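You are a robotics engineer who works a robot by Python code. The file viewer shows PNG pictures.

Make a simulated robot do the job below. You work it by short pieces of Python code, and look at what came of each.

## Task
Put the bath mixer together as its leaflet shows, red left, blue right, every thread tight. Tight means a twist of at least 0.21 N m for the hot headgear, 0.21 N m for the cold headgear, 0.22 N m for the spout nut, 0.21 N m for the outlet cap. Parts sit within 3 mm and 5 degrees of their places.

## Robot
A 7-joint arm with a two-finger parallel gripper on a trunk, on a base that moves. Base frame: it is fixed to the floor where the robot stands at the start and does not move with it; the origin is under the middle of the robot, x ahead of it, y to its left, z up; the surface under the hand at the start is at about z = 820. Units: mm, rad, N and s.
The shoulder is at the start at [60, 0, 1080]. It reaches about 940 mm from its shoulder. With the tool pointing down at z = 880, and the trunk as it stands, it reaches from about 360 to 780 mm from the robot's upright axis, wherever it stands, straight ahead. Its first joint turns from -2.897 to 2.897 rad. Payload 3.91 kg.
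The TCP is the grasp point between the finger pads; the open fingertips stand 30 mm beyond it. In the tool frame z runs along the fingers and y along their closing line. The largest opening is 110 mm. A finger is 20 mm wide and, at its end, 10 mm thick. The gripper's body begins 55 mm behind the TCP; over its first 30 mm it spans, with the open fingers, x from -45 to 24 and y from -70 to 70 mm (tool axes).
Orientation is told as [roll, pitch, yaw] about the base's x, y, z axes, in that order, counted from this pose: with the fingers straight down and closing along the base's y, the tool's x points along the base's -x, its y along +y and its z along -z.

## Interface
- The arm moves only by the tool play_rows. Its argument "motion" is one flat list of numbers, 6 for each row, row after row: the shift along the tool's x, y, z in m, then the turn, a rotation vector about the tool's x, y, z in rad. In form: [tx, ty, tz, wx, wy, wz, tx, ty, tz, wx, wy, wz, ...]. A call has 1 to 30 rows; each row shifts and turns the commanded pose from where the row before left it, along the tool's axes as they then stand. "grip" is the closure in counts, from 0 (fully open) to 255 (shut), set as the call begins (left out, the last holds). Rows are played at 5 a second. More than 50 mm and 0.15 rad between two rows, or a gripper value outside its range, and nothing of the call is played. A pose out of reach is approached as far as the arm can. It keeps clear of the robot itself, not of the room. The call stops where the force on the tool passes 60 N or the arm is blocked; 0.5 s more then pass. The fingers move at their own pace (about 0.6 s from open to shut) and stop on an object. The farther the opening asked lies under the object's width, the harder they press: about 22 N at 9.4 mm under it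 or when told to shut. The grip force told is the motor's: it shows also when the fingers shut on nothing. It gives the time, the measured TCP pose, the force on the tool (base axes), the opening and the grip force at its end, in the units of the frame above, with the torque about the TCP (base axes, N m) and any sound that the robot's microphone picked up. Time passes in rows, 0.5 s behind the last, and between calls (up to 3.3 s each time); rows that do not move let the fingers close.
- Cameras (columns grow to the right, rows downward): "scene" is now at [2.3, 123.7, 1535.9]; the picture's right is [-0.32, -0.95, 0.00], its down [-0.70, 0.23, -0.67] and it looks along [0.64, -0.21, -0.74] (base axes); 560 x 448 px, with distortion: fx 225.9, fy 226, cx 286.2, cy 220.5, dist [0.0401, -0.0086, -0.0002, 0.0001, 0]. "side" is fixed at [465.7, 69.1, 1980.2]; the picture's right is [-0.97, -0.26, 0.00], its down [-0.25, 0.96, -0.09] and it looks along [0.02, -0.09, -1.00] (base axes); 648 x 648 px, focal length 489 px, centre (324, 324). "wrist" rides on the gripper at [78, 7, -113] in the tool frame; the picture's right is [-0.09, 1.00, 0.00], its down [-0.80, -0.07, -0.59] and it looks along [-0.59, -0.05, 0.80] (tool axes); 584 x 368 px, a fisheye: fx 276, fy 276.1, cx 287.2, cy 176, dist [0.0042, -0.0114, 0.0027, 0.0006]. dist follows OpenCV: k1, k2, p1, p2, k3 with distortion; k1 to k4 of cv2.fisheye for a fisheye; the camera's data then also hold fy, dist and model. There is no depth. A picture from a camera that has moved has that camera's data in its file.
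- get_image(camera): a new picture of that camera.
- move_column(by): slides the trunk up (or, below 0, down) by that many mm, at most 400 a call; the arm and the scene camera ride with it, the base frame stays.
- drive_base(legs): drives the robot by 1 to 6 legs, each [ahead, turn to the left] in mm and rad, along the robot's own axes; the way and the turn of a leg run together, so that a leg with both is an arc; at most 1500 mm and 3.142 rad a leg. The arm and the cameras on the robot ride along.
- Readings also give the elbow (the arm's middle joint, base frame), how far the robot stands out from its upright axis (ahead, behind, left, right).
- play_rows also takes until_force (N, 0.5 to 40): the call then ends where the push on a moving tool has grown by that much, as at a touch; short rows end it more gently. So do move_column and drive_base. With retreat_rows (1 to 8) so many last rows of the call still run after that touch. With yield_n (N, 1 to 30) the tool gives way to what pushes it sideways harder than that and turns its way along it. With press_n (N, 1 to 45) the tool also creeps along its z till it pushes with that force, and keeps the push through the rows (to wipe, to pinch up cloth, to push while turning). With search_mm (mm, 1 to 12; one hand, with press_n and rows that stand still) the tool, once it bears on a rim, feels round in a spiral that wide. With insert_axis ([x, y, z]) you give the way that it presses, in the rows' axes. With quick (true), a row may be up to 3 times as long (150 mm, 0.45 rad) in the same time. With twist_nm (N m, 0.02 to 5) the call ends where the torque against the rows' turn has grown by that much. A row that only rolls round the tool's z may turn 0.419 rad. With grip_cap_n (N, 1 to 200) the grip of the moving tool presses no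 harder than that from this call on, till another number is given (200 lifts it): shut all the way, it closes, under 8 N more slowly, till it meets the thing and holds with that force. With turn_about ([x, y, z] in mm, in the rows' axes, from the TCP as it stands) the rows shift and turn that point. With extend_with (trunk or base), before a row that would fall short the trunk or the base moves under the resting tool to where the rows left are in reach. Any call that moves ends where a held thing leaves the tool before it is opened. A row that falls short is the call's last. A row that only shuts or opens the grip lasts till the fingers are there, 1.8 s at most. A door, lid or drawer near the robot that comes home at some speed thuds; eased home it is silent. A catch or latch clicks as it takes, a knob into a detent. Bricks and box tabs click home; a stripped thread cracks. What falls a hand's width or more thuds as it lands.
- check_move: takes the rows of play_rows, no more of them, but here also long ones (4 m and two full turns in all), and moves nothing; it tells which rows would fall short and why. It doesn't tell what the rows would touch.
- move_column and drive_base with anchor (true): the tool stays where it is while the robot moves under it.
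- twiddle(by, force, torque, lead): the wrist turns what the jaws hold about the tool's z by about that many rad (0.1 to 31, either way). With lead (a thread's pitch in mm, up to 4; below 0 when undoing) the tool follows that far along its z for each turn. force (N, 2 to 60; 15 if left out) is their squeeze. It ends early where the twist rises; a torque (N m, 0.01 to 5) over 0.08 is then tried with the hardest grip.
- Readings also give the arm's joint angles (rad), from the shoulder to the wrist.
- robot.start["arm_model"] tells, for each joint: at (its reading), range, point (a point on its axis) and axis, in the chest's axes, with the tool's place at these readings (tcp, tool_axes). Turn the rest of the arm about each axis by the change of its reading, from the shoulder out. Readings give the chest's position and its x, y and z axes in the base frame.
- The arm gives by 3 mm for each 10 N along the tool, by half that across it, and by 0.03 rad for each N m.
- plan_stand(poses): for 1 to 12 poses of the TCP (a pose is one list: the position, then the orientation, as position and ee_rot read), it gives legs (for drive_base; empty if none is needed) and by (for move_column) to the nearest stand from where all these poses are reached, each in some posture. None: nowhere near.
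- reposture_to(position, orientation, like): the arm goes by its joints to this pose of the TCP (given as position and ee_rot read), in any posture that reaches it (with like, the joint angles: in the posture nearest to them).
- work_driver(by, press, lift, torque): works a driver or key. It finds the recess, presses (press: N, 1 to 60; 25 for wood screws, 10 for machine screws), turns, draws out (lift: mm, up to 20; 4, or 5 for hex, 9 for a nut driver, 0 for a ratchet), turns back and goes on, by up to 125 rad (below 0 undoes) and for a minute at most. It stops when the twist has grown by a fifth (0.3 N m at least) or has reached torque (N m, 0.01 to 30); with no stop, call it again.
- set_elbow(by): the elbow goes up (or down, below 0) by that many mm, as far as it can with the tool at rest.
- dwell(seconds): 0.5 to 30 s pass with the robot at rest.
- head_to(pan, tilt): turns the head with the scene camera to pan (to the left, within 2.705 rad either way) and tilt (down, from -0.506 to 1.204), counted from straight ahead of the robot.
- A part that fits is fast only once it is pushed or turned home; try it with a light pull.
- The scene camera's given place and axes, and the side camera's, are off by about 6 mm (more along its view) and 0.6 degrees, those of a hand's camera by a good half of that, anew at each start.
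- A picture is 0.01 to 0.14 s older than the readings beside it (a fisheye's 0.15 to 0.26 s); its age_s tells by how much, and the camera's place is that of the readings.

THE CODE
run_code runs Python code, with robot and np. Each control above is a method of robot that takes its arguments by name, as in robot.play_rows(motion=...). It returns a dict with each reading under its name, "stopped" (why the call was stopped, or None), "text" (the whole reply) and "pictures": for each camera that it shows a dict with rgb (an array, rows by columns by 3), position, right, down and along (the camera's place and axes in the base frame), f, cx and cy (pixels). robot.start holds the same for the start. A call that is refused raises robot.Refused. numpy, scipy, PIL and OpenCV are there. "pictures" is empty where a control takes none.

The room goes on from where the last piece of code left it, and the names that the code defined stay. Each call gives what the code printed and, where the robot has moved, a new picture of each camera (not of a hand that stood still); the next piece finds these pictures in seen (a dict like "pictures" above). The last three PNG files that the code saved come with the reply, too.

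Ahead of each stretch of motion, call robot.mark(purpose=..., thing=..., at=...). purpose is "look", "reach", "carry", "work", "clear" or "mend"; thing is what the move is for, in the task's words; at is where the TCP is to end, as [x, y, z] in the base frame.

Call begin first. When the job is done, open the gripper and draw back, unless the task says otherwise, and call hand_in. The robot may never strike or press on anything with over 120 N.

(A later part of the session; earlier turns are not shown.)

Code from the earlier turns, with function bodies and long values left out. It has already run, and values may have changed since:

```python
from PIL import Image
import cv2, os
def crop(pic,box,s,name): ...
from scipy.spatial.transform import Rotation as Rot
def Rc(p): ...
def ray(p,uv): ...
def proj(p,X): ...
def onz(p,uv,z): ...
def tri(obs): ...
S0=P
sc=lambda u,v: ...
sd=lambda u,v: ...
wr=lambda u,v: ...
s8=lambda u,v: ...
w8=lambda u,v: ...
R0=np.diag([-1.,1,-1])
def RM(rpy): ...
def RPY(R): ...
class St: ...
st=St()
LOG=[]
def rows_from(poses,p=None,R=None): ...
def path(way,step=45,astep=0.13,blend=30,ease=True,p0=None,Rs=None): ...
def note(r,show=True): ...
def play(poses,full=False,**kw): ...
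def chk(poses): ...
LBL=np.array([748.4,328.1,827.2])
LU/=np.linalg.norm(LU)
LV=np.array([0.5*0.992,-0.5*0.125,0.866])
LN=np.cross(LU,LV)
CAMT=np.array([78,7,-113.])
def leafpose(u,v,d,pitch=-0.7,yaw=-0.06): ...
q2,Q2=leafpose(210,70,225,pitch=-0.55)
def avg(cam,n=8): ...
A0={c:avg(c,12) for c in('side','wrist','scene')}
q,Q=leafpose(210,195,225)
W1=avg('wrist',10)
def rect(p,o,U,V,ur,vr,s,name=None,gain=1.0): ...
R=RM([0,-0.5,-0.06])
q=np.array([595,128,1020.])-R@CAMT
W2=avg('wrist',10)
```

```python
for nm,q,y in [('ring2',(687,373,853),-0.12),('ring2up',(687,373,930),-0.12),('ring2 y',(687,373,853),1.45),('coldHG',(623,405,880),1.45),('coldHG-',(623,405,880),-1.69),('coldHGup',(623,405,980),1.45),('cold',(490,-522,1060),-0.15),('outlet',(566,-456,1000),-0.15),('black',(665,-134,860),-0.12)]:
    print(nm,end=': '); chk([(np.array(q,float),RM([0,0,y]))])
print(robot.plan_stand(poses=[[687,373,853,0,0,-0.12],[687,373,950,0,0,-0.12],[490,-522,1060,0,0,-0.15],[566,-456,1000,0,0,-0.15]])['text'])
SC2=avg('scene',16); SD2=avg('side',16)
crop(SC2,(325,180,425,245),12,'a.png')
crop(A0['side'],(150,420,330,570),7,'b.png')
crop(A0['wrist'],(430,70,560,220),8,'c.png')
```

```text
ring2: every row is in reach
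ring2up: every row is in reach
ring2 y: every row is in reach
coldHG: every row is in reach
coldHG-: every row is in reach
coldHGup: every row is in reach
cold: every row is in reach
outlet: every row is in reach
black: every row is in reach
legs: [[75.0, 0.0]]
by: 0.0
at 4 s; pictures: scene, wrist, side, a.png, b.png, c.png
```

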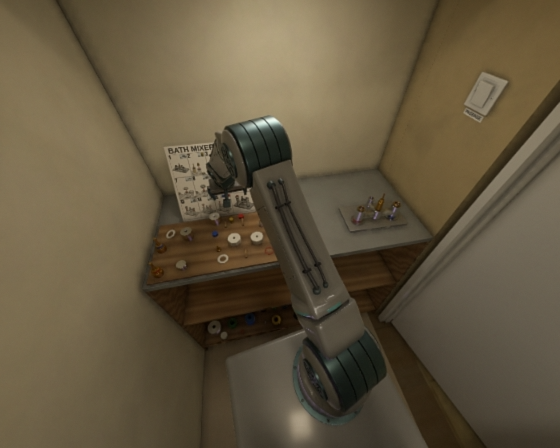

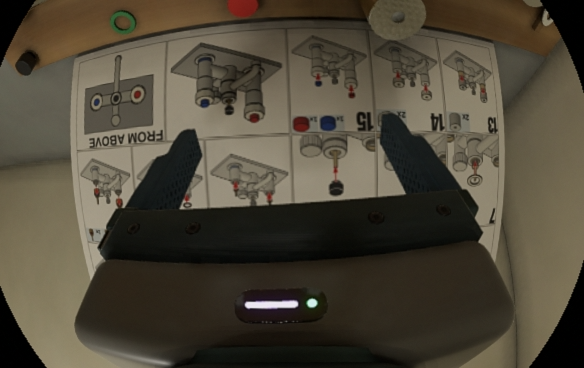

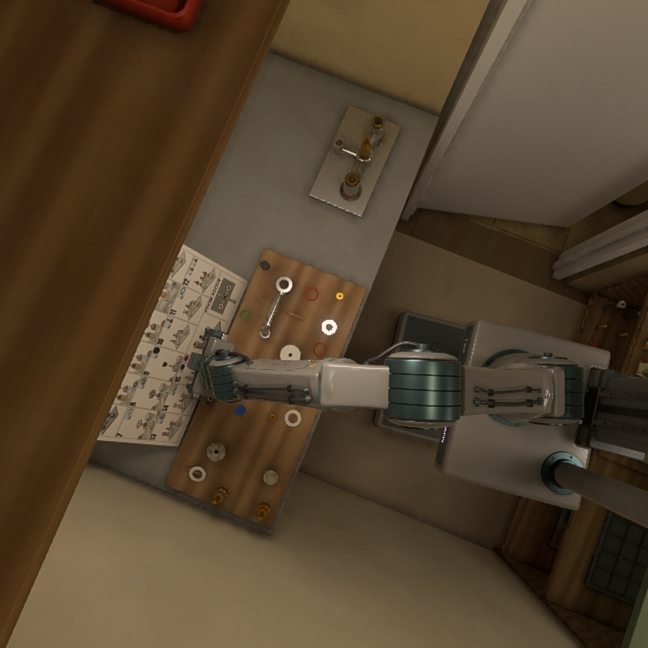

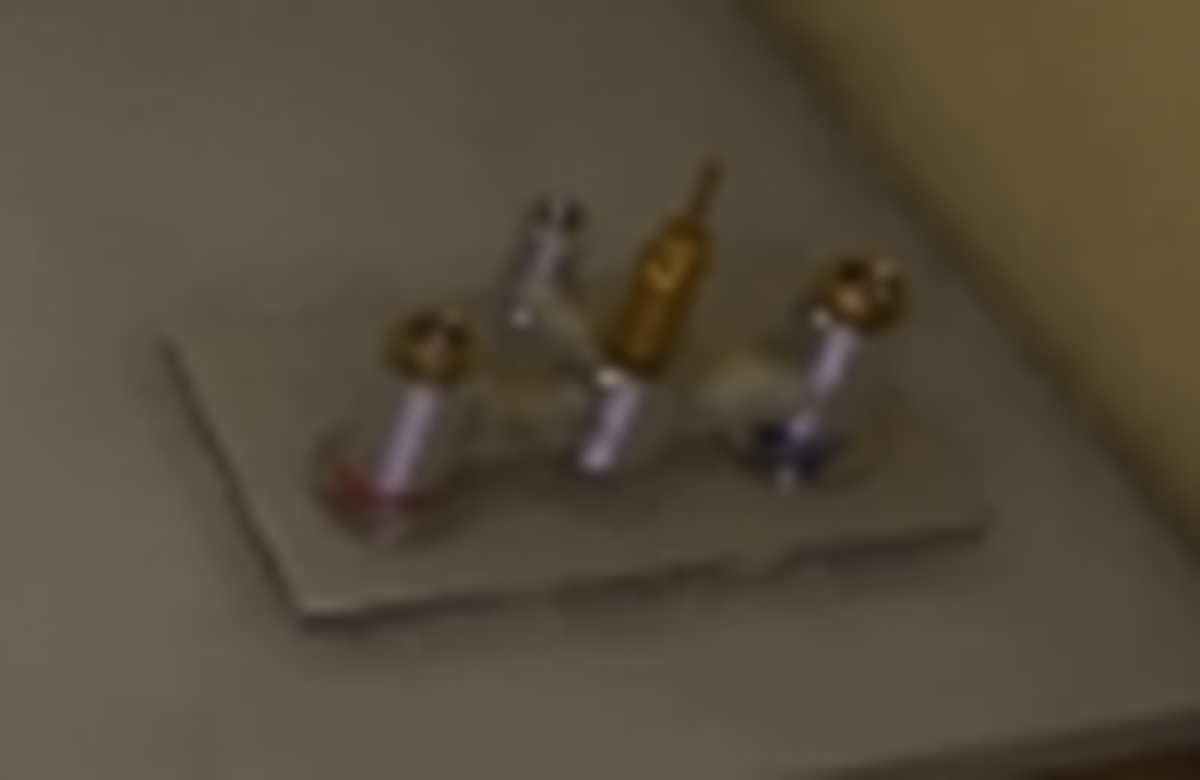

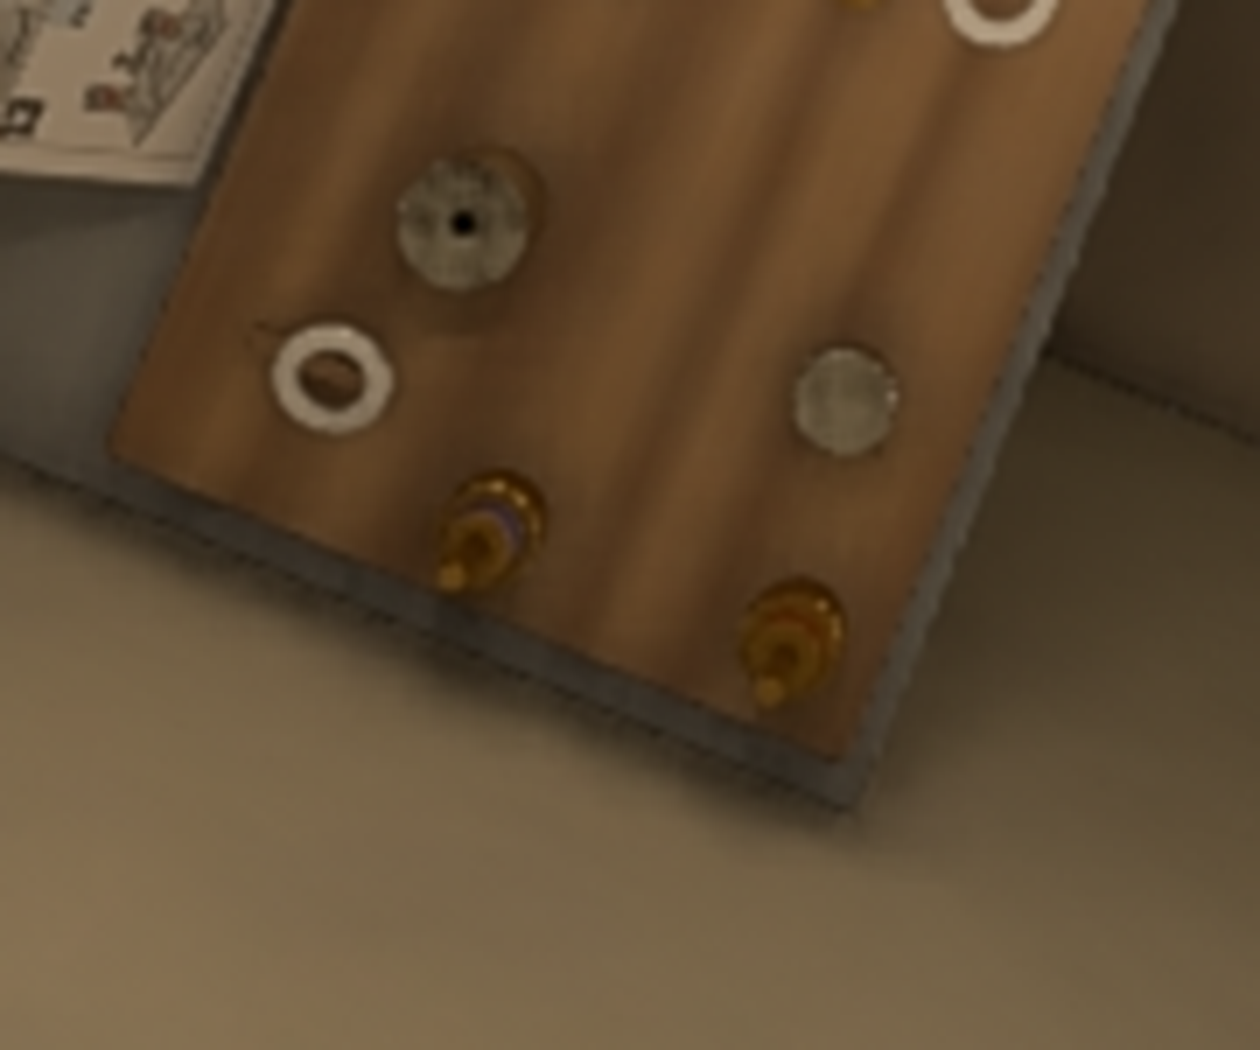

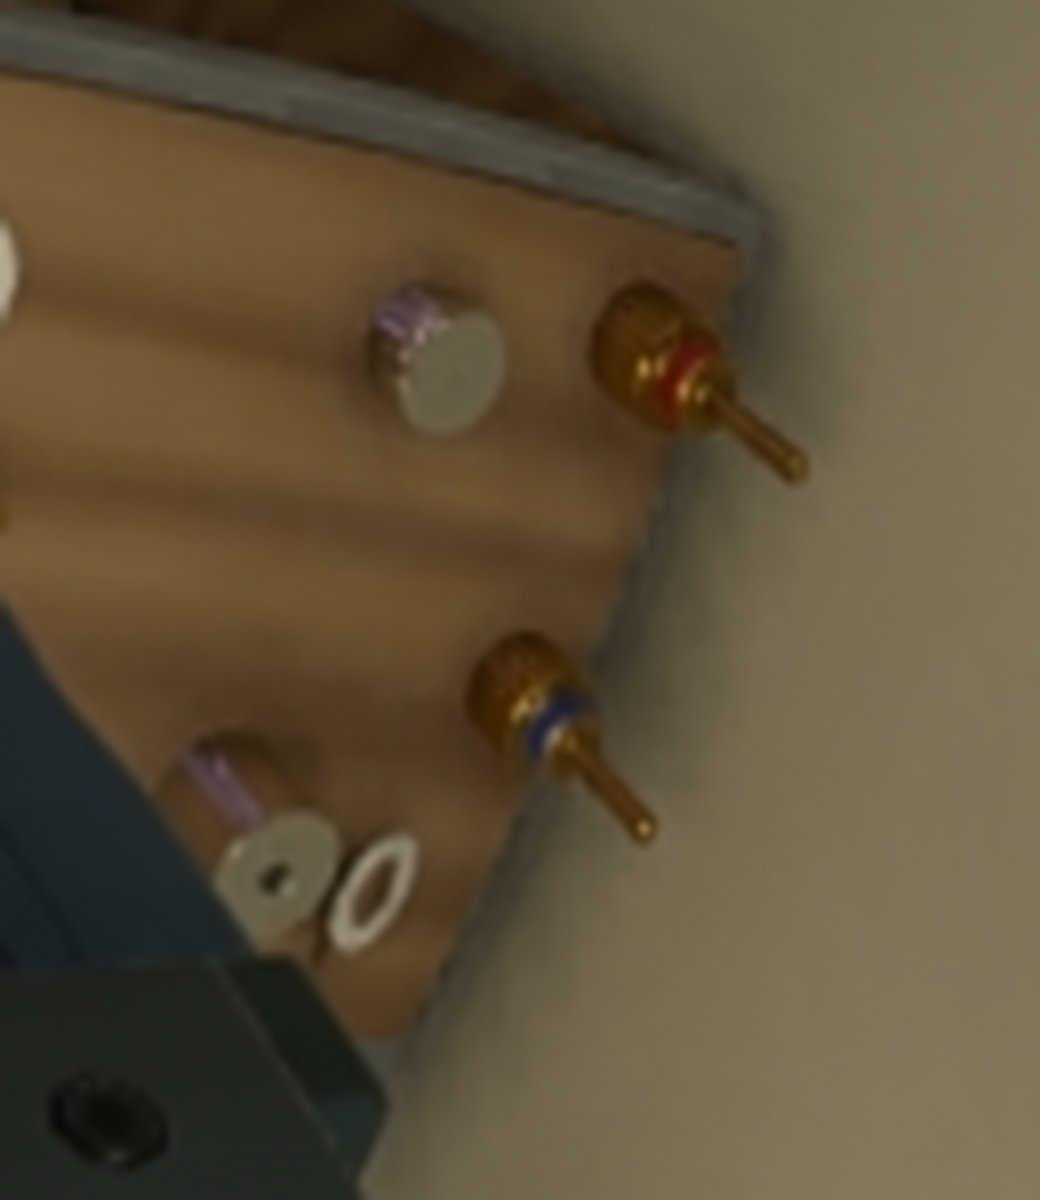

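```python
robot.mark(purpose='reach',thing='yellow check valve',at=[680,135,866])
r=robot.drive_base(legs=[[70,0]],anchor=True); note(r); print(r['text'])
st.p,st.R=st.mp.copy(),st.mR.copy()
def cnt(mm): return int(round(np.clip(255*(1-mm/110),0,255)))
YAW=-0.13
play(path([((678,135,925),[0,0,YAW])],step=35),grip=cnt(32),full=True)
W3=avg('wrist',10)
def show(p,box,s,name,gain=1.3,rot=False):
    a=p.get('f32',p['rgb'].astype(np.float32))[box[1]:box[3],box[0]:box[2]]
    im=cv2.resize(a,None,fx=s,fy=s,interpolation=cv2.INTER_CUBIC)
    im=np.clip(255*(np.clip(im*gain,0,255)/255)**0.85,0,255).astype(np.uint8)
    if name: Image.fromarray(im).save(name)
    return im
show(W3,(130,0,450,215),5,'a.png');
```

```text
t 6.0 pos [716.8, 113.1, 957.2] rot [0.0, -0.503, -0.064] F [-0.9, -0.7, -0.2] T [0.0, -0.02, -0.01] open 110.2 ff 0.1 stop None | log 0
time: 6.0
position: [716.8, 113.1, 957.2]
ee_rot: [0.0, -0.503, -0.064]
ft_force: [-0.9, -0.7, -0.2]
torque: [0.0, -0.02, -0.01]
opening: 110.2
finger_force: 0.1
joint angles: [-0.316, 0.592, -0.096, 1.829, -0.379, 0.258, 0.654]
elbow: [363.2, 71.2, 1374.6]
trunk travel left (down, up): [-525.0, 85.0]
robot x, y, heading: [67.5, 1.1, -0.006]
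stands out: [674.0, 250.0, 258.0, 258.0]
chest position: [70.4, -0.1, 1080.9]
chest axes: [[1.0, -0.002, 0.0001], [0.002, 1.0, -0.0001], [-0.0001, 0.0001, 1.0]]
head pan, tilt: [-0.323, 0.833]
time: 7.5
position: [676.3, 135.2, 924.9]
ee_rot: [-0.001, 0.002, -0.13]
ft_force: [0.5, 0.4, 0.0]
torque: [0.02, 0.0, 0.01]
opening: 32.3
finger_force: 0.0
joint angles: [-0.131, 0.731, 0.162, 1.59, -0.147, 0.834, 0.48]
elbow: [406.2, 43.2, 1339.1]
joints allow a turn about the tool's z of: [3.316, -4.014]
trunk travel left (down, up): [-525.0, 85.0]
robot x, y, heading: [67.4, 1.1, -0.006]
stands out: [663.0, 250.0, 258.0, 258.0]
chest position: [70.5, -0.0, 1080.9]
chest axes: [[1.0, -0.0019, -0.0001], [0.0019, 1.0, -0.0003], [0.0001, 0.0003, 1.0]]
head pan, tilt: [-0.323, 0.833]
at 7 s; pictures: scene, wrist, side, a.png
```

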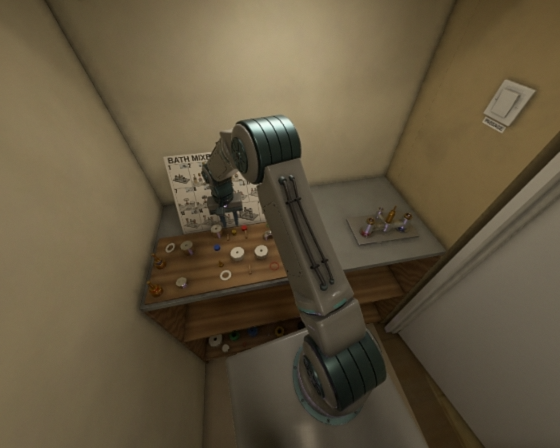

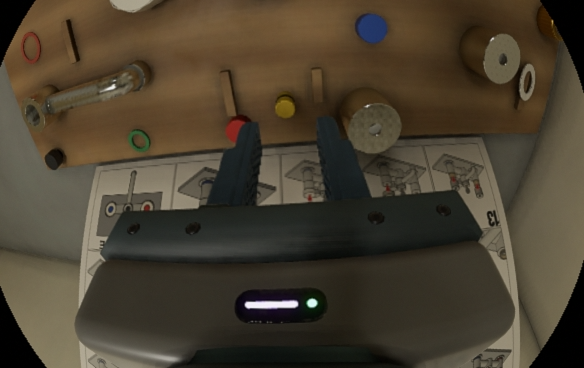

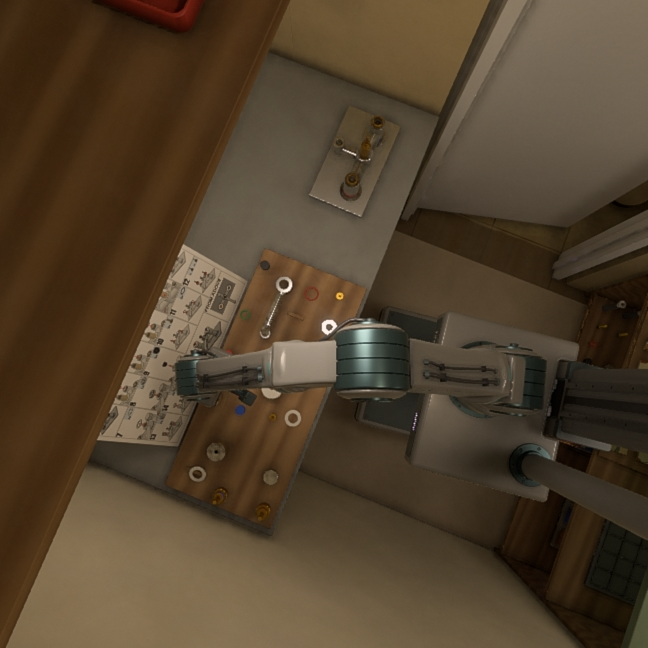

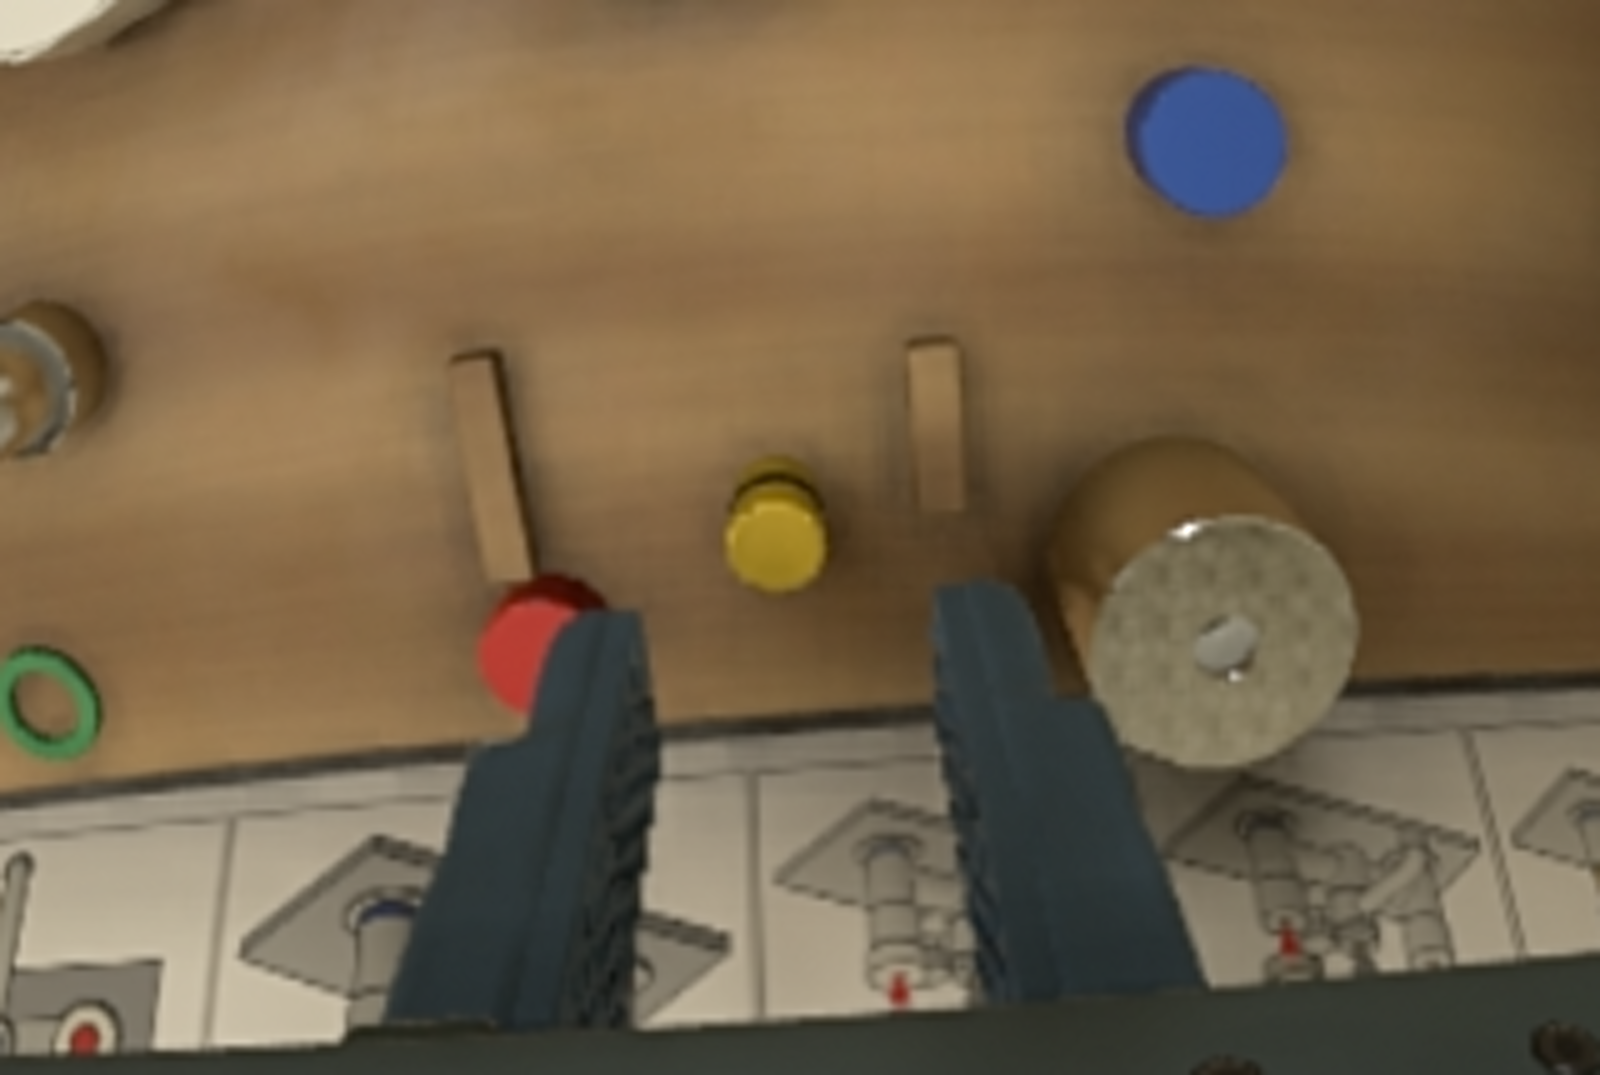

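```python
from scipy.optimize import least_squares
W0=A0['wrist']
np.set_printoptions(precision=4,suppress=True,linewidth=160)
for p in (W0,W1,W2,W3):
    print(p['R'].T@(p['position']-p['tcp']), Rot.from_matrix(p['R'].T@Rc(p)).as_rotvec())
MT=np.mean([p['R'].T@(p['position']-p['tcp']) for p in (W0,W1,W2,W3)],0)
MR=Rot.from_matrix([p['R'].T@Rc(p) for p in (W0,W1,W2,W3)]).mean().as_matrix()
# mask of the gripper in the wrist picture
def gmask(p):
    m=np.zeros((368,584),np.uint8); m[:196]=1
    a=p['f32']; blue=(a[...,2]>a[...,0]+4)&(a.sum(2)<300); blue[:108]=0
    m[cv2.dilate(blue.astype(np.uint8),np.ones((7,7)))>0]=0
    m[:3]=0
    return m
def lrect(p,s=1.5):
    us=np.arange(-10,430,1/s); vs=np.arange(310,-10,-1/s); uu,vv=np.meshgrid(us,vs)
    X=LBL+uu[...,None]*LU+vv[...,None]*LV
    m=proj(p,X.reshape(-1,3)).reshape(*uu.shape,2).astype(np.float32)
    g=cv2.remap(p['f32'].mean(2),m[...,0],m[...,1],cv2.INTER_CUBIC)
    k=cv2.remap(gmask(p),m[...,0],m[...,1],cv2.INTER_NEAREST) if p.get('model')=='fisheye' else np.ones(g.shape,np.uint8)
    return g,k,m
def lmatch(pa,pb,h=14,sr=12,thr=0.85):
    ga,ka,ma=lrect(pa); gb,kb,mb=lrect(pb)
    ga=cv2.GaussianBlur(ga,(0,0),0.9); gb=cv2.GaussianBlur(gb,(0,0),0.9)
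    k=cv2.erode(ka&kb,np.ones((2*h+7,2*h+7))); k[:h+sr+8]=0;k[-h-sr-8:]=0;k[:,:h+sr+8]=0;k[:,-h-sr-8:]=0
    pts=cv2.goodFeaturesToTrack(ga,150,0.02,12,mask=k,blockSize=9); out=[]
    if pts is None: return out
    for x,y in pts[:,0].astype(int):
        c=cv2.matchTemplate(gb[y-h-sr:y+h+sr+1,x-h-sr:x+h+sr+1],ga[y-h:y+h+1,x-h:x+h+1],cv2.TM_CCOEFF_NORMED)
        j,i=np.unravel_index(c.argmax(),c.shape)
        if c.max()<thr or min(i,j)==0 or max(i,j)==2*sr: continue
        dx=i-sr+0.5*(c[j,i-1]-c[j,i+1])/(c[j,i-1]-2*c[j,i]+c[j,i+1]); dy=j-sr+0.5*(c[j-1,i]-c[j+1,i])/(c[j-1,i]-2*c[j,i]+c[j+1,i])
        ub=[cv2.getRectSubPix(mb[...,t].copy(),(1,1),(float(x+dx),float(y+dy)))[0,0] for t in(0,1)]
        out.append((ma[y,x].astype(float),np.array(ub,float)))
    return out
LM={}
for a,b,n in((W1,W2,'12'),(W2,W3,'23')):
    LM[n]=lmatch(a,b); print(n,len(LM[n]))
    T=[tri([(a,u),(b,v)]) for u,v in LM[n]]
    print(np.mean([t[1][0] for t in T]), np.mean([(t[0]-LBL)@LN for t in T]), np.std([(t[0]-LBL)@LN for t in T]))
ims=[show(p,(200,100,380,215),6,None,1.8) for p in (W3,)]
ims=[show(p,b,8,None,1.8) for p,b in ((W3,(225,105,355,175)),)]
Image.fromarray(ims[0]).save('a.png')
Image.fromarray(np.hstack([show(W1,(150,105,215,175),8,None,1.8),show(W1,(370,105,435,175),8,None,1.8)])).save('b.png')
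```

```text
[  79.0124    6.8    -112.321 ] [-0.4824 -0.5282  1.5978]
[  78.6679    6.0195 -112.5451] [-0.4828 -0.5277  1.5966]
[  79.3981    7.9091 -111.4747] [-0.4821 -0.5269  1.5962]
[  80.1182    6.9913 -111.547 ] [-0.4822 -0.526   1.5973]
12 12
1.1416666666666666 -16.46424208505461 0.4882498552969638
23 22
0.3272727272727273 -8.133424017445854 4.035270010941052
at 7 s; pictures: a.png, b.png
```

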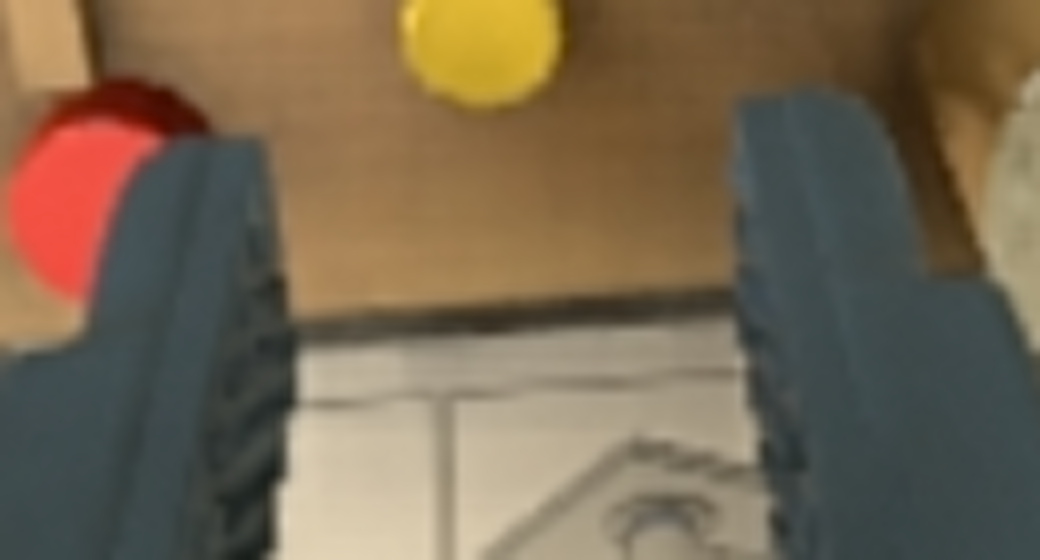

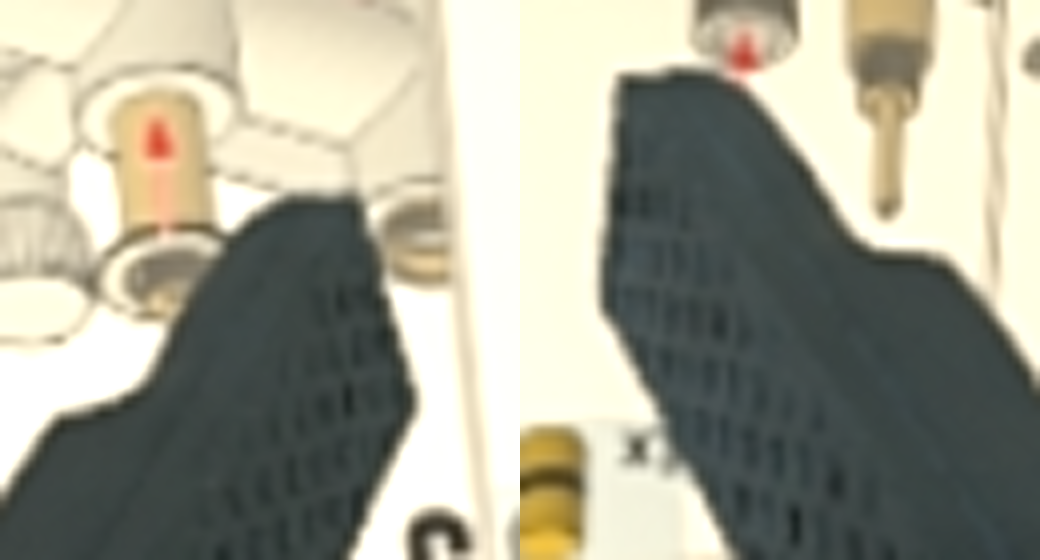

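```python
np.set_printoptions(precision=2,suppress=True,linewidth=160)
def toolcam(t=None,R=None):
    t=np.array([78,7,-113.]) if t is None else t; R=MR if R is None else R
    d={k:W0[k] for k in('f','fy','cx','cy','dist','model')}; d.update(position=t,right=R[:,0],down=R[:,1],along=R[:,2]); return d
FT=[((10,-55.1,30),(194.6,129.7)),((-10,-55.1,30),(201.9,155.2)),((10,55.1,30),(382.3,114.5)),((-10,55.1,30),(380.3,143.1)),((10,-16.15,30),(258.4,122.3)),((10,16.15,30),(316.9,117.5))]
FT=[(np.array(a),np.array(b)-0.5) for a,b in FT]
for t in (np.array([78,7,-113.]),MT):
    c=toolcam(t)
    for a,b in FT: print(a,b,proj(c,a)[0],onz(c,b,30)[0])
    print()
def ov(p,box,s,curves,name,gain=1.4,cam=None):
    im=show(p,box,s,None,gain).copy(); cam=p if cam is None else cam
    for X in curves:
        u=(proj(cam,X)-box[:2]+.5)*s-.5
        for q in u: cv2.circle(im,(int(round(q[0])),int(round(q[1]))),1,(0,255,255),-1)
    if name: Image.fromarray(im).save(name)
    return im
def circ(c,r,n=48,a0=0,a1=2*np.pi):
    a=np.linspace(a0,a1,n,endpoint=False); return np.array(c,float)+np.c_[r*np.cos(a),r*np.sin(a),0*a]
show(W3,(0,0,584,200),3,'a.png');
show(W2,(0,0,584,100),3,'b.png');
```

```text
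[ 10.  -55.1  30. ] [194.1 129.2] [194.44 132.29] [ 12.07 -54.77  30.  ]
[-10.  -55.1  30. ] [201.4 154.7] [202.44 159.86] [ -6.12 -54.77  30.  ]
[10.  55.1 30. ] [381.8 114. ] [379.58 117.56] [12.25 56.31 30.  ]
[-10.   55.1  30. ] [379.8 142.6] [376.98 146.81] [-7.07 56.68 30.  ]
[ 10.   -16.15  30.  ] [257.9 121.8] [257.59 125.48] [ 12.31 -15.64  30.  ]
[10.   16.15 30.  ] [316.4 117. ] [313.76 120.97] [12.39 17.76 30.  ]

[ 10.  -55.1  30. ] [194.1 129.2] [194.6  134.96] [ 13.85 -54.4   30.  ]
[-10.  -55.1  30. ] [201.4 154.7] [202.66 162.43] [ -4.22 -54.39  30.  ]
[10.  55.1 30. ] [381.8 114. ] [380.03 120.3 ] [14.02 55.89 30.  ]
[-10.   55.1  30. ] [379.8 142.6] [377.35 149.45] [-5.16 56.25 30.  ]
[ 10.   -16.15  30.  ] [257.9 121.8] [257.86 128.26] [ 14.08 -15.55  30.  ]
[10.   16.15 30.  ] [316.4 117. ] [314.12 123.78] [14.16 17.61 30.  ]
at 7 s; pictures: a.png, b.png
```

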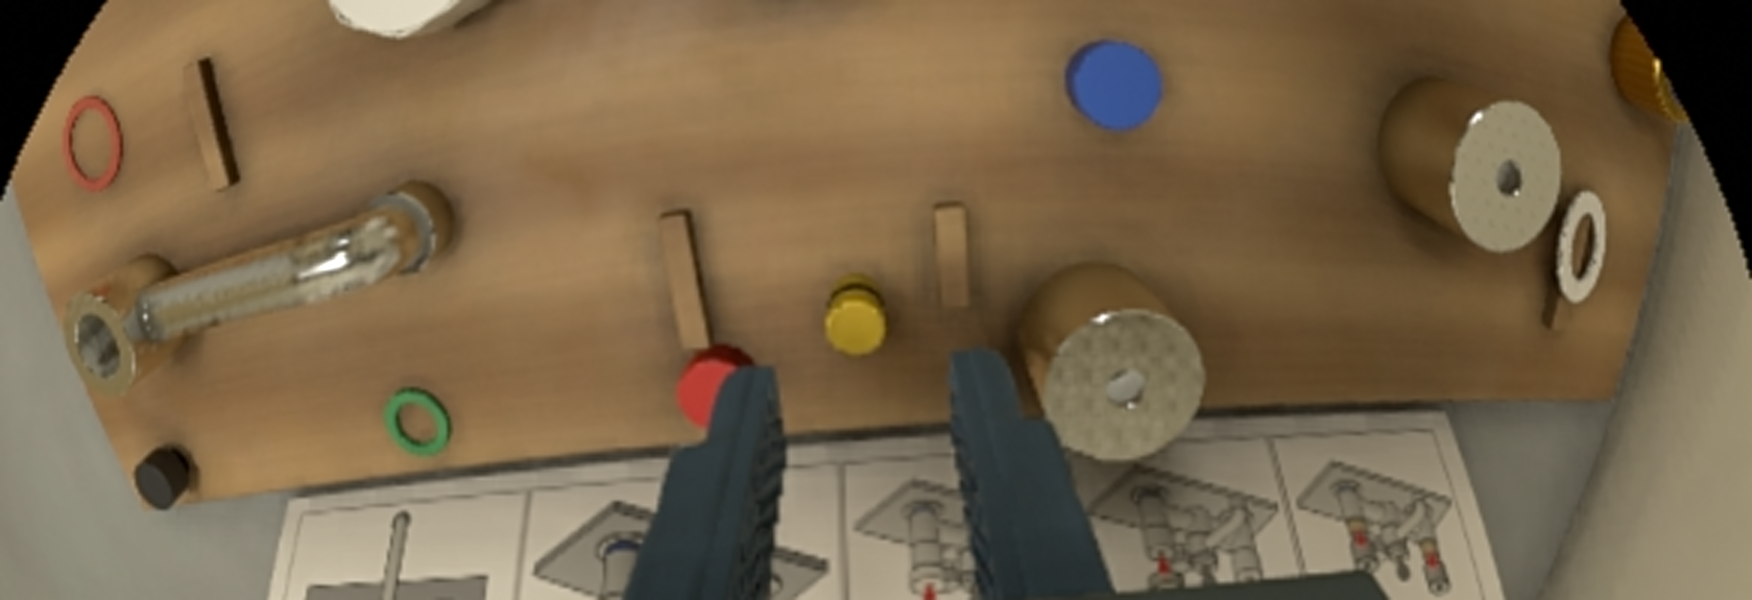

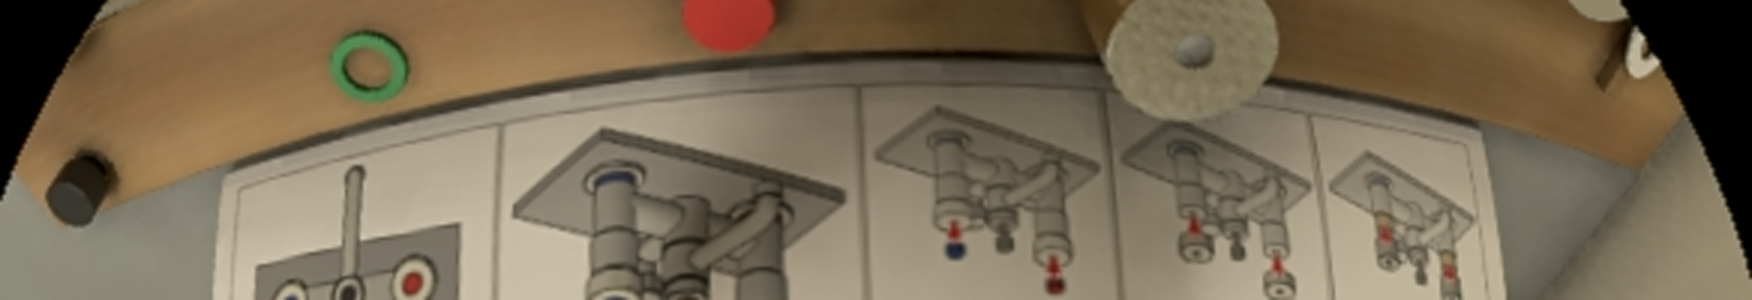

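```python
from scipy.ndimage import map_coordinates, gaussian_filter1d
PICS={'W0':W0,'W1':W1,'W2':W2,'W3':W3,'SD':A0['side'],'SC':A0['scene']}
HE=np.zeros(6); DP={}   # wrist mount correction (camera frame), per-picture corrections
def corr(p,d):
    q={k:p[k] for k in p if k in('f','fy','cx','cy','dist','model')}
    R=Rc(p); U,_,Vt=np.linalg.svd(R); R=U@Vt
    q['position']=p['position']+R@d[:3]; R=R@Rot.from_rotvec(d[3:]/1000).as_matrix()
    q.update(right=R[:,0],down=R[:,1],along=R[:,2]); return q
def cam(n,he=None,dp=None):
    p=PICS[n]; he=HE if he is None else he; dp=DP if dp is None else dp
    d=dp.get(n,np.zeros(6))
    return corr(p,d+he if p.get('model')=='fisheye' else d)
def edges(p,c,C,w=2.5,arcs=None,n=40,minG=4,sign=0):
    a=np.linspace(0,2*np.pi,n,endpoint=False)
    if arcs: a=np.concatenate([np.radians(np.arange(a0,a1+.1,360/n)) for a0,a1 in arcs])
    e=np.c_[np.cos(a),np.sin(a),0*a]; t=np.c_[-np.sin(a),np.cos(a),0*a]
    u=proj(c,C[:3]+C[3]*e); tt=proj(c,C[:3]+C[3]*e+0.1*t)-u; nn=np.c_[tt[:,1],-tt[:,0]]; nn/=np.linalg.norm(nn,axis=1,keepdims=True)
    nn*=np.sign(np.sum(nn*(proj(c,C[:3]+(C[3]+.1)*e)-u),1))[:,None]
    s=np.arange(-w-1,w+1.01,0.125); out=[]
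    img=p['f32']; H,Wd=img.shape[:2]
    for ui,ni in zip(u,nn):
        if not(2<ui[0]<Wd-3 and 1.5<ui[1]<H-3): continue
        xy=ui+s[:,None]*ni
        pr=np.stack([map_coordinates(img[...,k],[xy[:,1],xy[:,0]],order=1,mode='nearest') for k in range(3)],1)
        d=gaussian_filter1d(pr,4,axis=0,order=1,mode='nearest')*8
        g=np.linalg.norm(d,axis=1) if not sign else np.maximum(sign*d.sum(1)/1.73,0)
        g[:8]=0; g[-8:]=0; i=g.argmax()
        if g[i]<minG or i<=8 or i>=len(s)-9: continue
        out.append(ui+ni*s[i])
    return np.array(out).reshape(-1,2)
def cres(c,C,uv):
    X=onz(c,uv,C[2]); d=X[:,:2]-C[:2]; e=d/np.linalg.norm(d,axis=1,keepdims=True)
    Y=np.c_[C[:2]+e*C[3],np.full(len(e),C[2])]; u=proj(c,Y); tt=proj(c,Y+0.1*np.c_[-e[:,1],e[:,0],0*e[:,0]])-u
    tt/=np.linalg.norm(tt,axis=1,keepdims=True)
    return (uv-u)[:,0]*tt[:,1]-(uv-u)[:,1]*tt[:,0]
def fit1(p,c,C,arcs=None,ws=(3,2,1.2),free=(0,1,3),**kw):
    C=np.array(C,float); free=list(free)
    for w in ws:
        uv=edges(p,c,C,w,arcs,**kw)
        if len(uv)<5: return C,uv,9
        def f(x):
            D=C.copy(); D[free]=x; return cres(c,D,uv)
        o=least_squares(f,C[free],loss='soft_l1',f_scale=0.25); C[free]=o.x
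    k=np.abs(o.fun)<0.7
    return C,uv[k],float(np.median(np.abs(o.fun)))
CIR={}; EDG={}; PTS={}
def addc(pn,cn,uv0,z,r,arcs=None,**kw):
    c=cam(pn); C=np.r_[onz(c,uv0,z)[0],r] if uv0 is not None else CIR[cn].copy()
    C,uv,m=fit1(PICS[pn],c,C,arcs,**kw); EDG[pn,cn]=uv; CIR.setdefault(cn,C); print(pn,cn,C,len(uv),round(m,2)); return C
t3=lambda u,v:((u+.5)/3-.5,(v+.5)/3-.5)
addc('W3','yel',t3(855,325),838,7.5); addc('W0','yel',wr(1087,419),838,7.5,ws=(1.5,1)); addc('SD','yel',sd(553,576),838,7.5,ws=(1.5,1))
addc('W3','blue',t3(1118,86),833,12,[(-60,170)]); addc('SD','blue',sd(600,720),833,12,ws=(1.5,1))
addc('W3','green',t3(418,422),822,12.5,[(-110,70)],ws=(1.5,1)); addc('W2','green',t3(369,67),822,12.5,[(-110,70)],ws=(1.5,1)); addc('W0','green',wr(867,423),822,12.5,ws=(1,1)); addc('SD','green',sd(620,340),822,12.5,ws=(1,1))
addc('W3','sh2',t3(1123,385),862,22,[(-60,220)]); addc('W2','sh2',t3(1194,48),862,22,[(-100,100)]); addc('SD','sh2',sd(481,672),862,22,ws=(1.5,1))
addc('W3','sh1',t3(1506,176),862,22); addc('W0','sh1',wr(1333,389),862,22,ws=(1.5,1)); addc('SD','sh1',sd(504,887),862,22,ws=(1.5,1))
addc('W3','hub',t3(100,345),856,20,ws=(2,1.5,1)); addc('W0','hub',wr(711,368),856,20,ws=(1.5,1)); addc('SD','hub',sd(776,218),856,20,ws=(1.5,1))
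addc('W3','rr1',t3(93,143),822,17,ws=(1.2,1)); addc('W0','rr1',wr(700,241),822,17,ws=(1,1)); addc('SD','rr1',sd(885,256),822,17,ws=(1,1))
addc('W3','blk',t3(157,481),838,11,[(-150,60)],ws=(2,1)); addc('W2','blk',t3(72,202),838,11,[(-150,60)],ws=(2,1)); addc('W0','blk',wr(672,428),838,11,ws=(1,1)); addc('SD','blk',sd(700,141),838,11,ws=(1,1))
addc('W0','h1',wr(979,258),846,25,ws=(1.5,1)); addc('SD','h1',sd(801,500),846,25,ws=(1.5,1))
addc('W0','wr1',wr(1207,163),823,20,ws=(1.5,1)); addc('SD','wr1',sd(811,752),823,20,ws=(1.5,1))
addc('W0','nut',wr(810,138),836,19,ws=(1.5,1)); addc('SD','nut',sd(957,388),836,19,ws=(1.5,1))
addc('W0','cap',wr(1397,199),838,17,ws=(1.5,1)); addc('SD','cap',sd(723,990),838,17,ws=(1.5,1))
addc('W0','rr2',wr(917,135),822,17,ws=(1,1)); addc('SD','rr2',sd(920,479),822,17,ws=(1,1))
def showe(pn,box,s,name):
    im=show(PICS[pn],box,s,None).copy()
    for (a,b),uv in EDG.items():
        if a==pn:
            for q in (uv-box[:2]+.5)*s-.5: cv2.circle(im,(int(round(q[0])),int(round(q[1]))),1,(0,255,255),-1)
    if name: Image.fromarray(im).save(name)
    return im
showe('W3',(0,0,584,180),3,'a.png');
```

```text
W3 yel [677.58 132.8  838.     7.56] 40 0.12
W0 yel [683.19 135.07 838.     7.12] 40 0.1
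SD yel [679.99 132.87 838.     7.13] 40 0.02
W3 blue [627.9  209.27 833.    11.05] 26 0.07
SD blue [631.11 206.17 833.    11.47] 40 0.14
W3 green [678.78 -13.85 822.    12.97] 20 0.1
W2 green [681.07 -12.59 822.    12.6 ] 20 0.11
W0 green [681.3  -12.27 822.    13.05] 40 0.12
SD green [682.01 -11.09 822.    12.66] 40 0.01
W3 sh2 [695.82 195.85 862.    20.66] 31 0.18
W2 sh2 [696.5  195.16 862.    20.42] 20 0.18
SD sh2 [700.68 194.59 862.    20.31] 29 0.19
W3 sh1 [650.93 308.61 862.    20.53] 39 0.17
W0 sh1 [653.04 306.45 862.    20.61] 24 0.13
SD sh1 [654.33 305.8  862.    20.64] 34 0.11
W3 hub [ 602.32 -102.35  856.     19.37] 30 0.25
W0 hub [ 605.23 -101.55  856.     18.92] 39 0.14
SD hub [ 607.33 -100.13  856.     18.91] 40 0.12
W3 rr1 [ 535.66 -101.23  822.     16.51] 30 0.17
W0 rr1 [ 540.18 -101.54  822.     17.79] 35 0.13
SD rr1 [ 542.66 -100.29  822.     17.63] 40 0.12
W3 blk [ 662.08 -140.71  838.     11.18] 19 0.14
W2 blk [ 664.32 -139.22  838.     11.13] 23 0.08
W0 blk [ 663.8  -138.78  838.     11.46] 23 0.21
SD blk [ 665.56 -135.79  838.     11.8 ] 40 0.13
W0 h1 [550.48  54.52 846.    24.11] 40 0.14
SD h1 [551.53  54.19 846.    23.78] 40 0.11
W0 wr1 [507.69 196.58 823.    19.18] 40 0.11
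SD wr1 [508.93 194.2  823.    19.06] 40 0.11
W0 nut [477.81 -32.8  836.    17.27] 40 0.13
SD nut [480.98 -32.39 836.    18.08] 40 0.15
W0 cap [523.36 338.78 838.    16.57] 34 0.15
SD cap [522.37 333.87 838.    16.28] 40 0.14
W0 rr2 [485.99  24.06 822.    17.64] 39 0.15
SD rr2 [488.4   23.61 822.    17.35] 40 0.13
at 7 s; pictures: a.png
```

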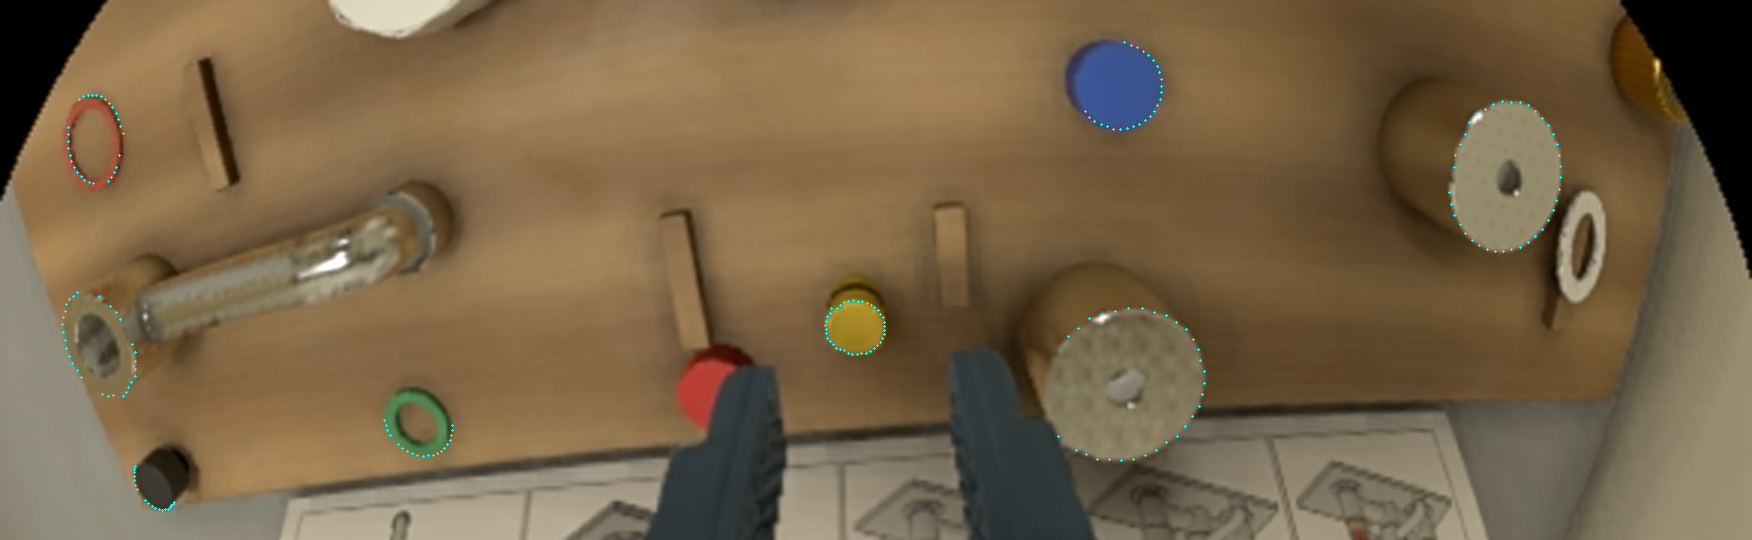

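```python
from scipy.sparse import lil_matrix
PP=[('W1',u,'W2',v) for u,v in LM['12']]+[('W2',u,'W3',v) for u,v in LM['23']]
XTRA=[]   # extra residual functions of (CIR dict)
TIP=np.array([9.5,30.])
def ba(sp=0.35,sr=0.8,verbose=True,use=None):
    global HE,DP,TIP
    pn=[n for n in PICS if any(k[0]==n for k in EDG) or any(n in (q[0],q[2]) for q in PP)]; cn=[n for n in CIR if any(k[1]==n for k in EDG)]
    x0=np.r_[HE,TIP,np.concatenate([DP.get(n,np.zeros(6)) for n in pn]),np.concatenate([CIR[n] for n in cn])]
    o1=8; o2=8+6*len(pn); z0={n:CIR[n][2] for n in cn}
    grp={}
    for a,u,b,v in PP: grp.setdefault((a,b),[]).append(np.r_[u,v])
    grp={k:np.array(v) for k,v in grp.items()}
    def blocks(x):
        he=x[:6]; dp={n:x[o1+6*i:o1+6*i+6] for i,n in enumerate(pn)}; C={n:x[o2+4*i:o2+4*i+4] for i,n in enumerate(cn)}
        cs={n:cam(n,he,dp) for n in pn}; B=[]
        ip=lambda n:list(range(6))+list(range(o1+6*pn.index(n),o1+6*pn.index(n)+6)); ic=lambda n:list(range(o2+4*cn.index(n),o2+4*cn.index(n)+4))
        for (a,b),uv in EDG.items():
            if len(uv)<5: continue
            B.append((cres(cs[a],C[b],uv)/(0.14*np.sqrt(len(uv)/2.5)),ip(a)+ic(b),(a,b)))
        for (a,b),m in grp.items():
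            da=ray(cs[a],m[:,:2]); db=ray(cs[b],m[:,2:]); t=cs[b]['position']-cs[a]['position']; n=np.cross(t,da); n/=np.linalg.norm(n,axis=1,keepdims=True)
            B.append((np.sum(n*db,1)*276/0.3,ip(a)+ip(b),(a,b)))
        tc=corr(toolcam(MT),he)
        B.append((np.concatenate([(proj(tc,[a[0]/10*x[6],a[1],x[7]])[0]-b)/0.6 for a,b in FT]),list(range(8)),'tips'))
        B.append((np.r_[he[:3]/3,he[3:]/5,(x[6]-9.7)/0.6,(x[7]-30)/0.5],list(range(8)),'prior'))
        for n in pn:
            s=np.r_[[sp]*3,[sr]*3] if PICS[n].get('model')=='fisheye' else np.r_[6,6,10,10,10,10]
            B.append((dp[n]/s,ip(n)[6:],'pose '+n))
        for n in cn: B.append((np.array([(C[n][2]-z0[n])/30]),ic(n),'z'))
        for f,ns in XTRA: B.append((np.atleast_1d(f(C)),sum([ic(n) for n in ns],[]),'x'+str(ns)))
        return B
    B=blocks(x0); S=lil_matrix((sum(len(b[0]) for b in B),len(x0)),dtype=int); i=0
    for r,ix,_ in B:
        for j in set(ix): S[i:i+len(r),j]=1
        i+=len(r)
    from scipy.optimize._numdiff import approx_derivative, group_columns
    S=S.tocsc(); G=group_columns(S); fun=lambda x:np.concatenate([b[0] for b in blocks(x)]); x=x0.copy()
    for it in range(6):
        r=fun(x); J=approx_derivative(fun,x,method='2-point',abs_step=1e-3,sparsity=(S,G),f0=r).toarray(); w=1/np.sqrt(1+(r/1.5)**2)
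        H=J.T@(J*w[:,None]); dx=-np.linalg.solve(H+1e-6*np.eye(len(x)),J.T@(r*w)); x+=dx
        if np.abs(dx).max()<0.02: break
    sdv=np.sqrt(np.diag(np.linalg.inv(H)))
    HE=x[:6]; TIP=x[6:8]; DP.update({n:x[o1+6*i:o1+6*i+6] for i,n in enumerate(pn)})
    for i,n in enumerate(cn): CIR[n]=x[o2+4*i:o2+4*i+4]
    print('HE',HE,'sd',sdv[:6],'tip',TIP,'cam in tool',corr(toolcam(MT),HE)['position'])
    if verbose:
        for n in pn:
            if verbose is True or n in verbose: print(n,DP[n])
        for i,n in enumerate(cn):
            if verbose is True or n in verbose: print(n,CIR[n],sdv[o2+4*i:o2+4*i+4])
        print('bad',[(b[2],round(float(np.sqrt(np.sum(b[0]**2))),1)) for b in blocks(x) if np.sum(b[0]**2)>16])
del EDG['W3','hub'],EDG['W3','rr1'],EDG['W0','yel']
ba()
```

```text
HE [-0.5   4.66  1.54  0.6   1.15 -4.85] sd [0.3  0.46 0.61 1.8  1.41 1.46] tip [ 9.41 28.85] cam in tool [  74.7     6.02 -113.5 ]
W0 [ 0.21  0.26 -0.12 -0.9   1.2  -0.96]
W1 [-0.2   0.04 -2.4   0.4  -0.52 -0.21]
W2 [-0.22 -0.7   0.36  0.5  -0.18  1.05]
W3 [ 0.21  0.38  0.08 -0.18 -0.15 -0.05]
SD [ 0.24  4.9  -5.93  5.48 -0.51 -1.46]
yel [679.53 132.13 846.67   7.27] [0.75 0.37 1.54 0.08]
blue [631.23 205.71 840.83  10.87] [0.62 0.68 2.26 0.14]
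green [682.44 -11.69 828.41  12.72] [0.6  0.45 0.9  0.1 ]
sh2 [702.12 195.43 860.25  20.94] [0.72 0.45 1.14 0.12]
sh1 [654.57 306.   864.55  20.42] [0.61 0.62 1.   0.09]
hub [ 608.12 -100.66  861.37   18.81] [0.72 0.5  1.18 0.14]
rr1 [ 543.31 -100.9   828.52   17.66] [0.7  0.54 1.4  0.13]
blk [ 666.69 -136.9   843.74   11.27] [0.62 0.53 0.94 0.11]
h1 [551.86  53.51 853.05  23.77] [0.61 0.45 1.14 0.13]
wr1 [508.99 193.36 829.85  18.97] [0.58 0.58 1.2  0.14]
nut [481.63 -33.23 840.7   17.45] [0.63 0.5  1.47 0.13]
cap [522.34 332.09 846.68  16.22] [0.63 0.76 1.27 0.15]
rr2 [488.81  23.01 828.52  17.41] [0.6  0.49 1.36 0.13]
bad [(('SD', 'blk'), 4.1), (('SD', 'nut'), 4.1), ('pose W1', 6.9)]
at 7 s; pictures: none, as the robot has not moved
```

```python
def TC(): return corr(toolcam(MT),HE)
def toolpose(n):
    c=cam(n); t=TC(); R=Rc(c)@Rc(t).T
    return c['position']-R@t['position'],R
def snap(n,k=8,sync=True):
    PICS[n]=avg('wrist',k); p,R=toolpose(n)
    print(n,'tool by camera',p,RPY(R)*1000,'| commanded',st.p,RPY(st.R)*1000)
    if sync: st.p,st.R=p,R
    st.n=n
    return PICS[n]
st.p,st.R=toolpose('W3'); print(st.p)
RV=RM([0,0,YAW])
play(path([((679.5,132.1,890),RV),((679.5,132.1,870),RV)],step=20,blend=8),grip=cnt(26))
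snap('W4')
addc('W4','yel',None,0,0); addc('W4','green',None,0,0,[(-110,70)],ws=(1.5,1)); addc('W4','sh1',None,0,0); addc('W4','blue',None,0,0,[(-60,170)]); addc('W4','blk',None,0,0,[(-150,60)],ws=(2,1));addc('W4','sh2',None,0,0,[(-20,200)])
showe('W4',(0,0,584,215),3,'a.png'); showe('W4',(235,90,345,180),9,'b.png');
```

```text
[675.81 135.56 924.57]
t 8.6 pos [681.1, 129.2, 870.4] rot [-0.001, 0.002, -0.129] F [-1.0, -1.1, -0.2] T [0.03, 0.0, 0.0] open 26.4 ff 0.0 stop None | log 0
  >> ["joints allow a turn about the tool's z of: [3.316, -4.189]"]
W4 tool by camera [680.97 129.57 869.69] [  -2.21    1.94 -130.8 ] | commanded [679.5 132.1 870. ] [   0.    0. -130.]
W4 yel [679.44 130.1  846.67   7.34] 32 0.26
W4 green [681.15 -13.51 828.41  13.43] 17 0.09
W4 sh1 [654.48 302.07 864.55  20.11] 31 0.31
W4 blue [631.49 203.16 840.83  10.58] 26 0.11
W4 blk [ 666.26 -139.26  843.74   11.19] 22 0.07
W4 sh2 [702.32 193.17 860.25  20.92] 25 0.17
at 9 s; pictures: scene, wrist, side, a.png, b.png
```

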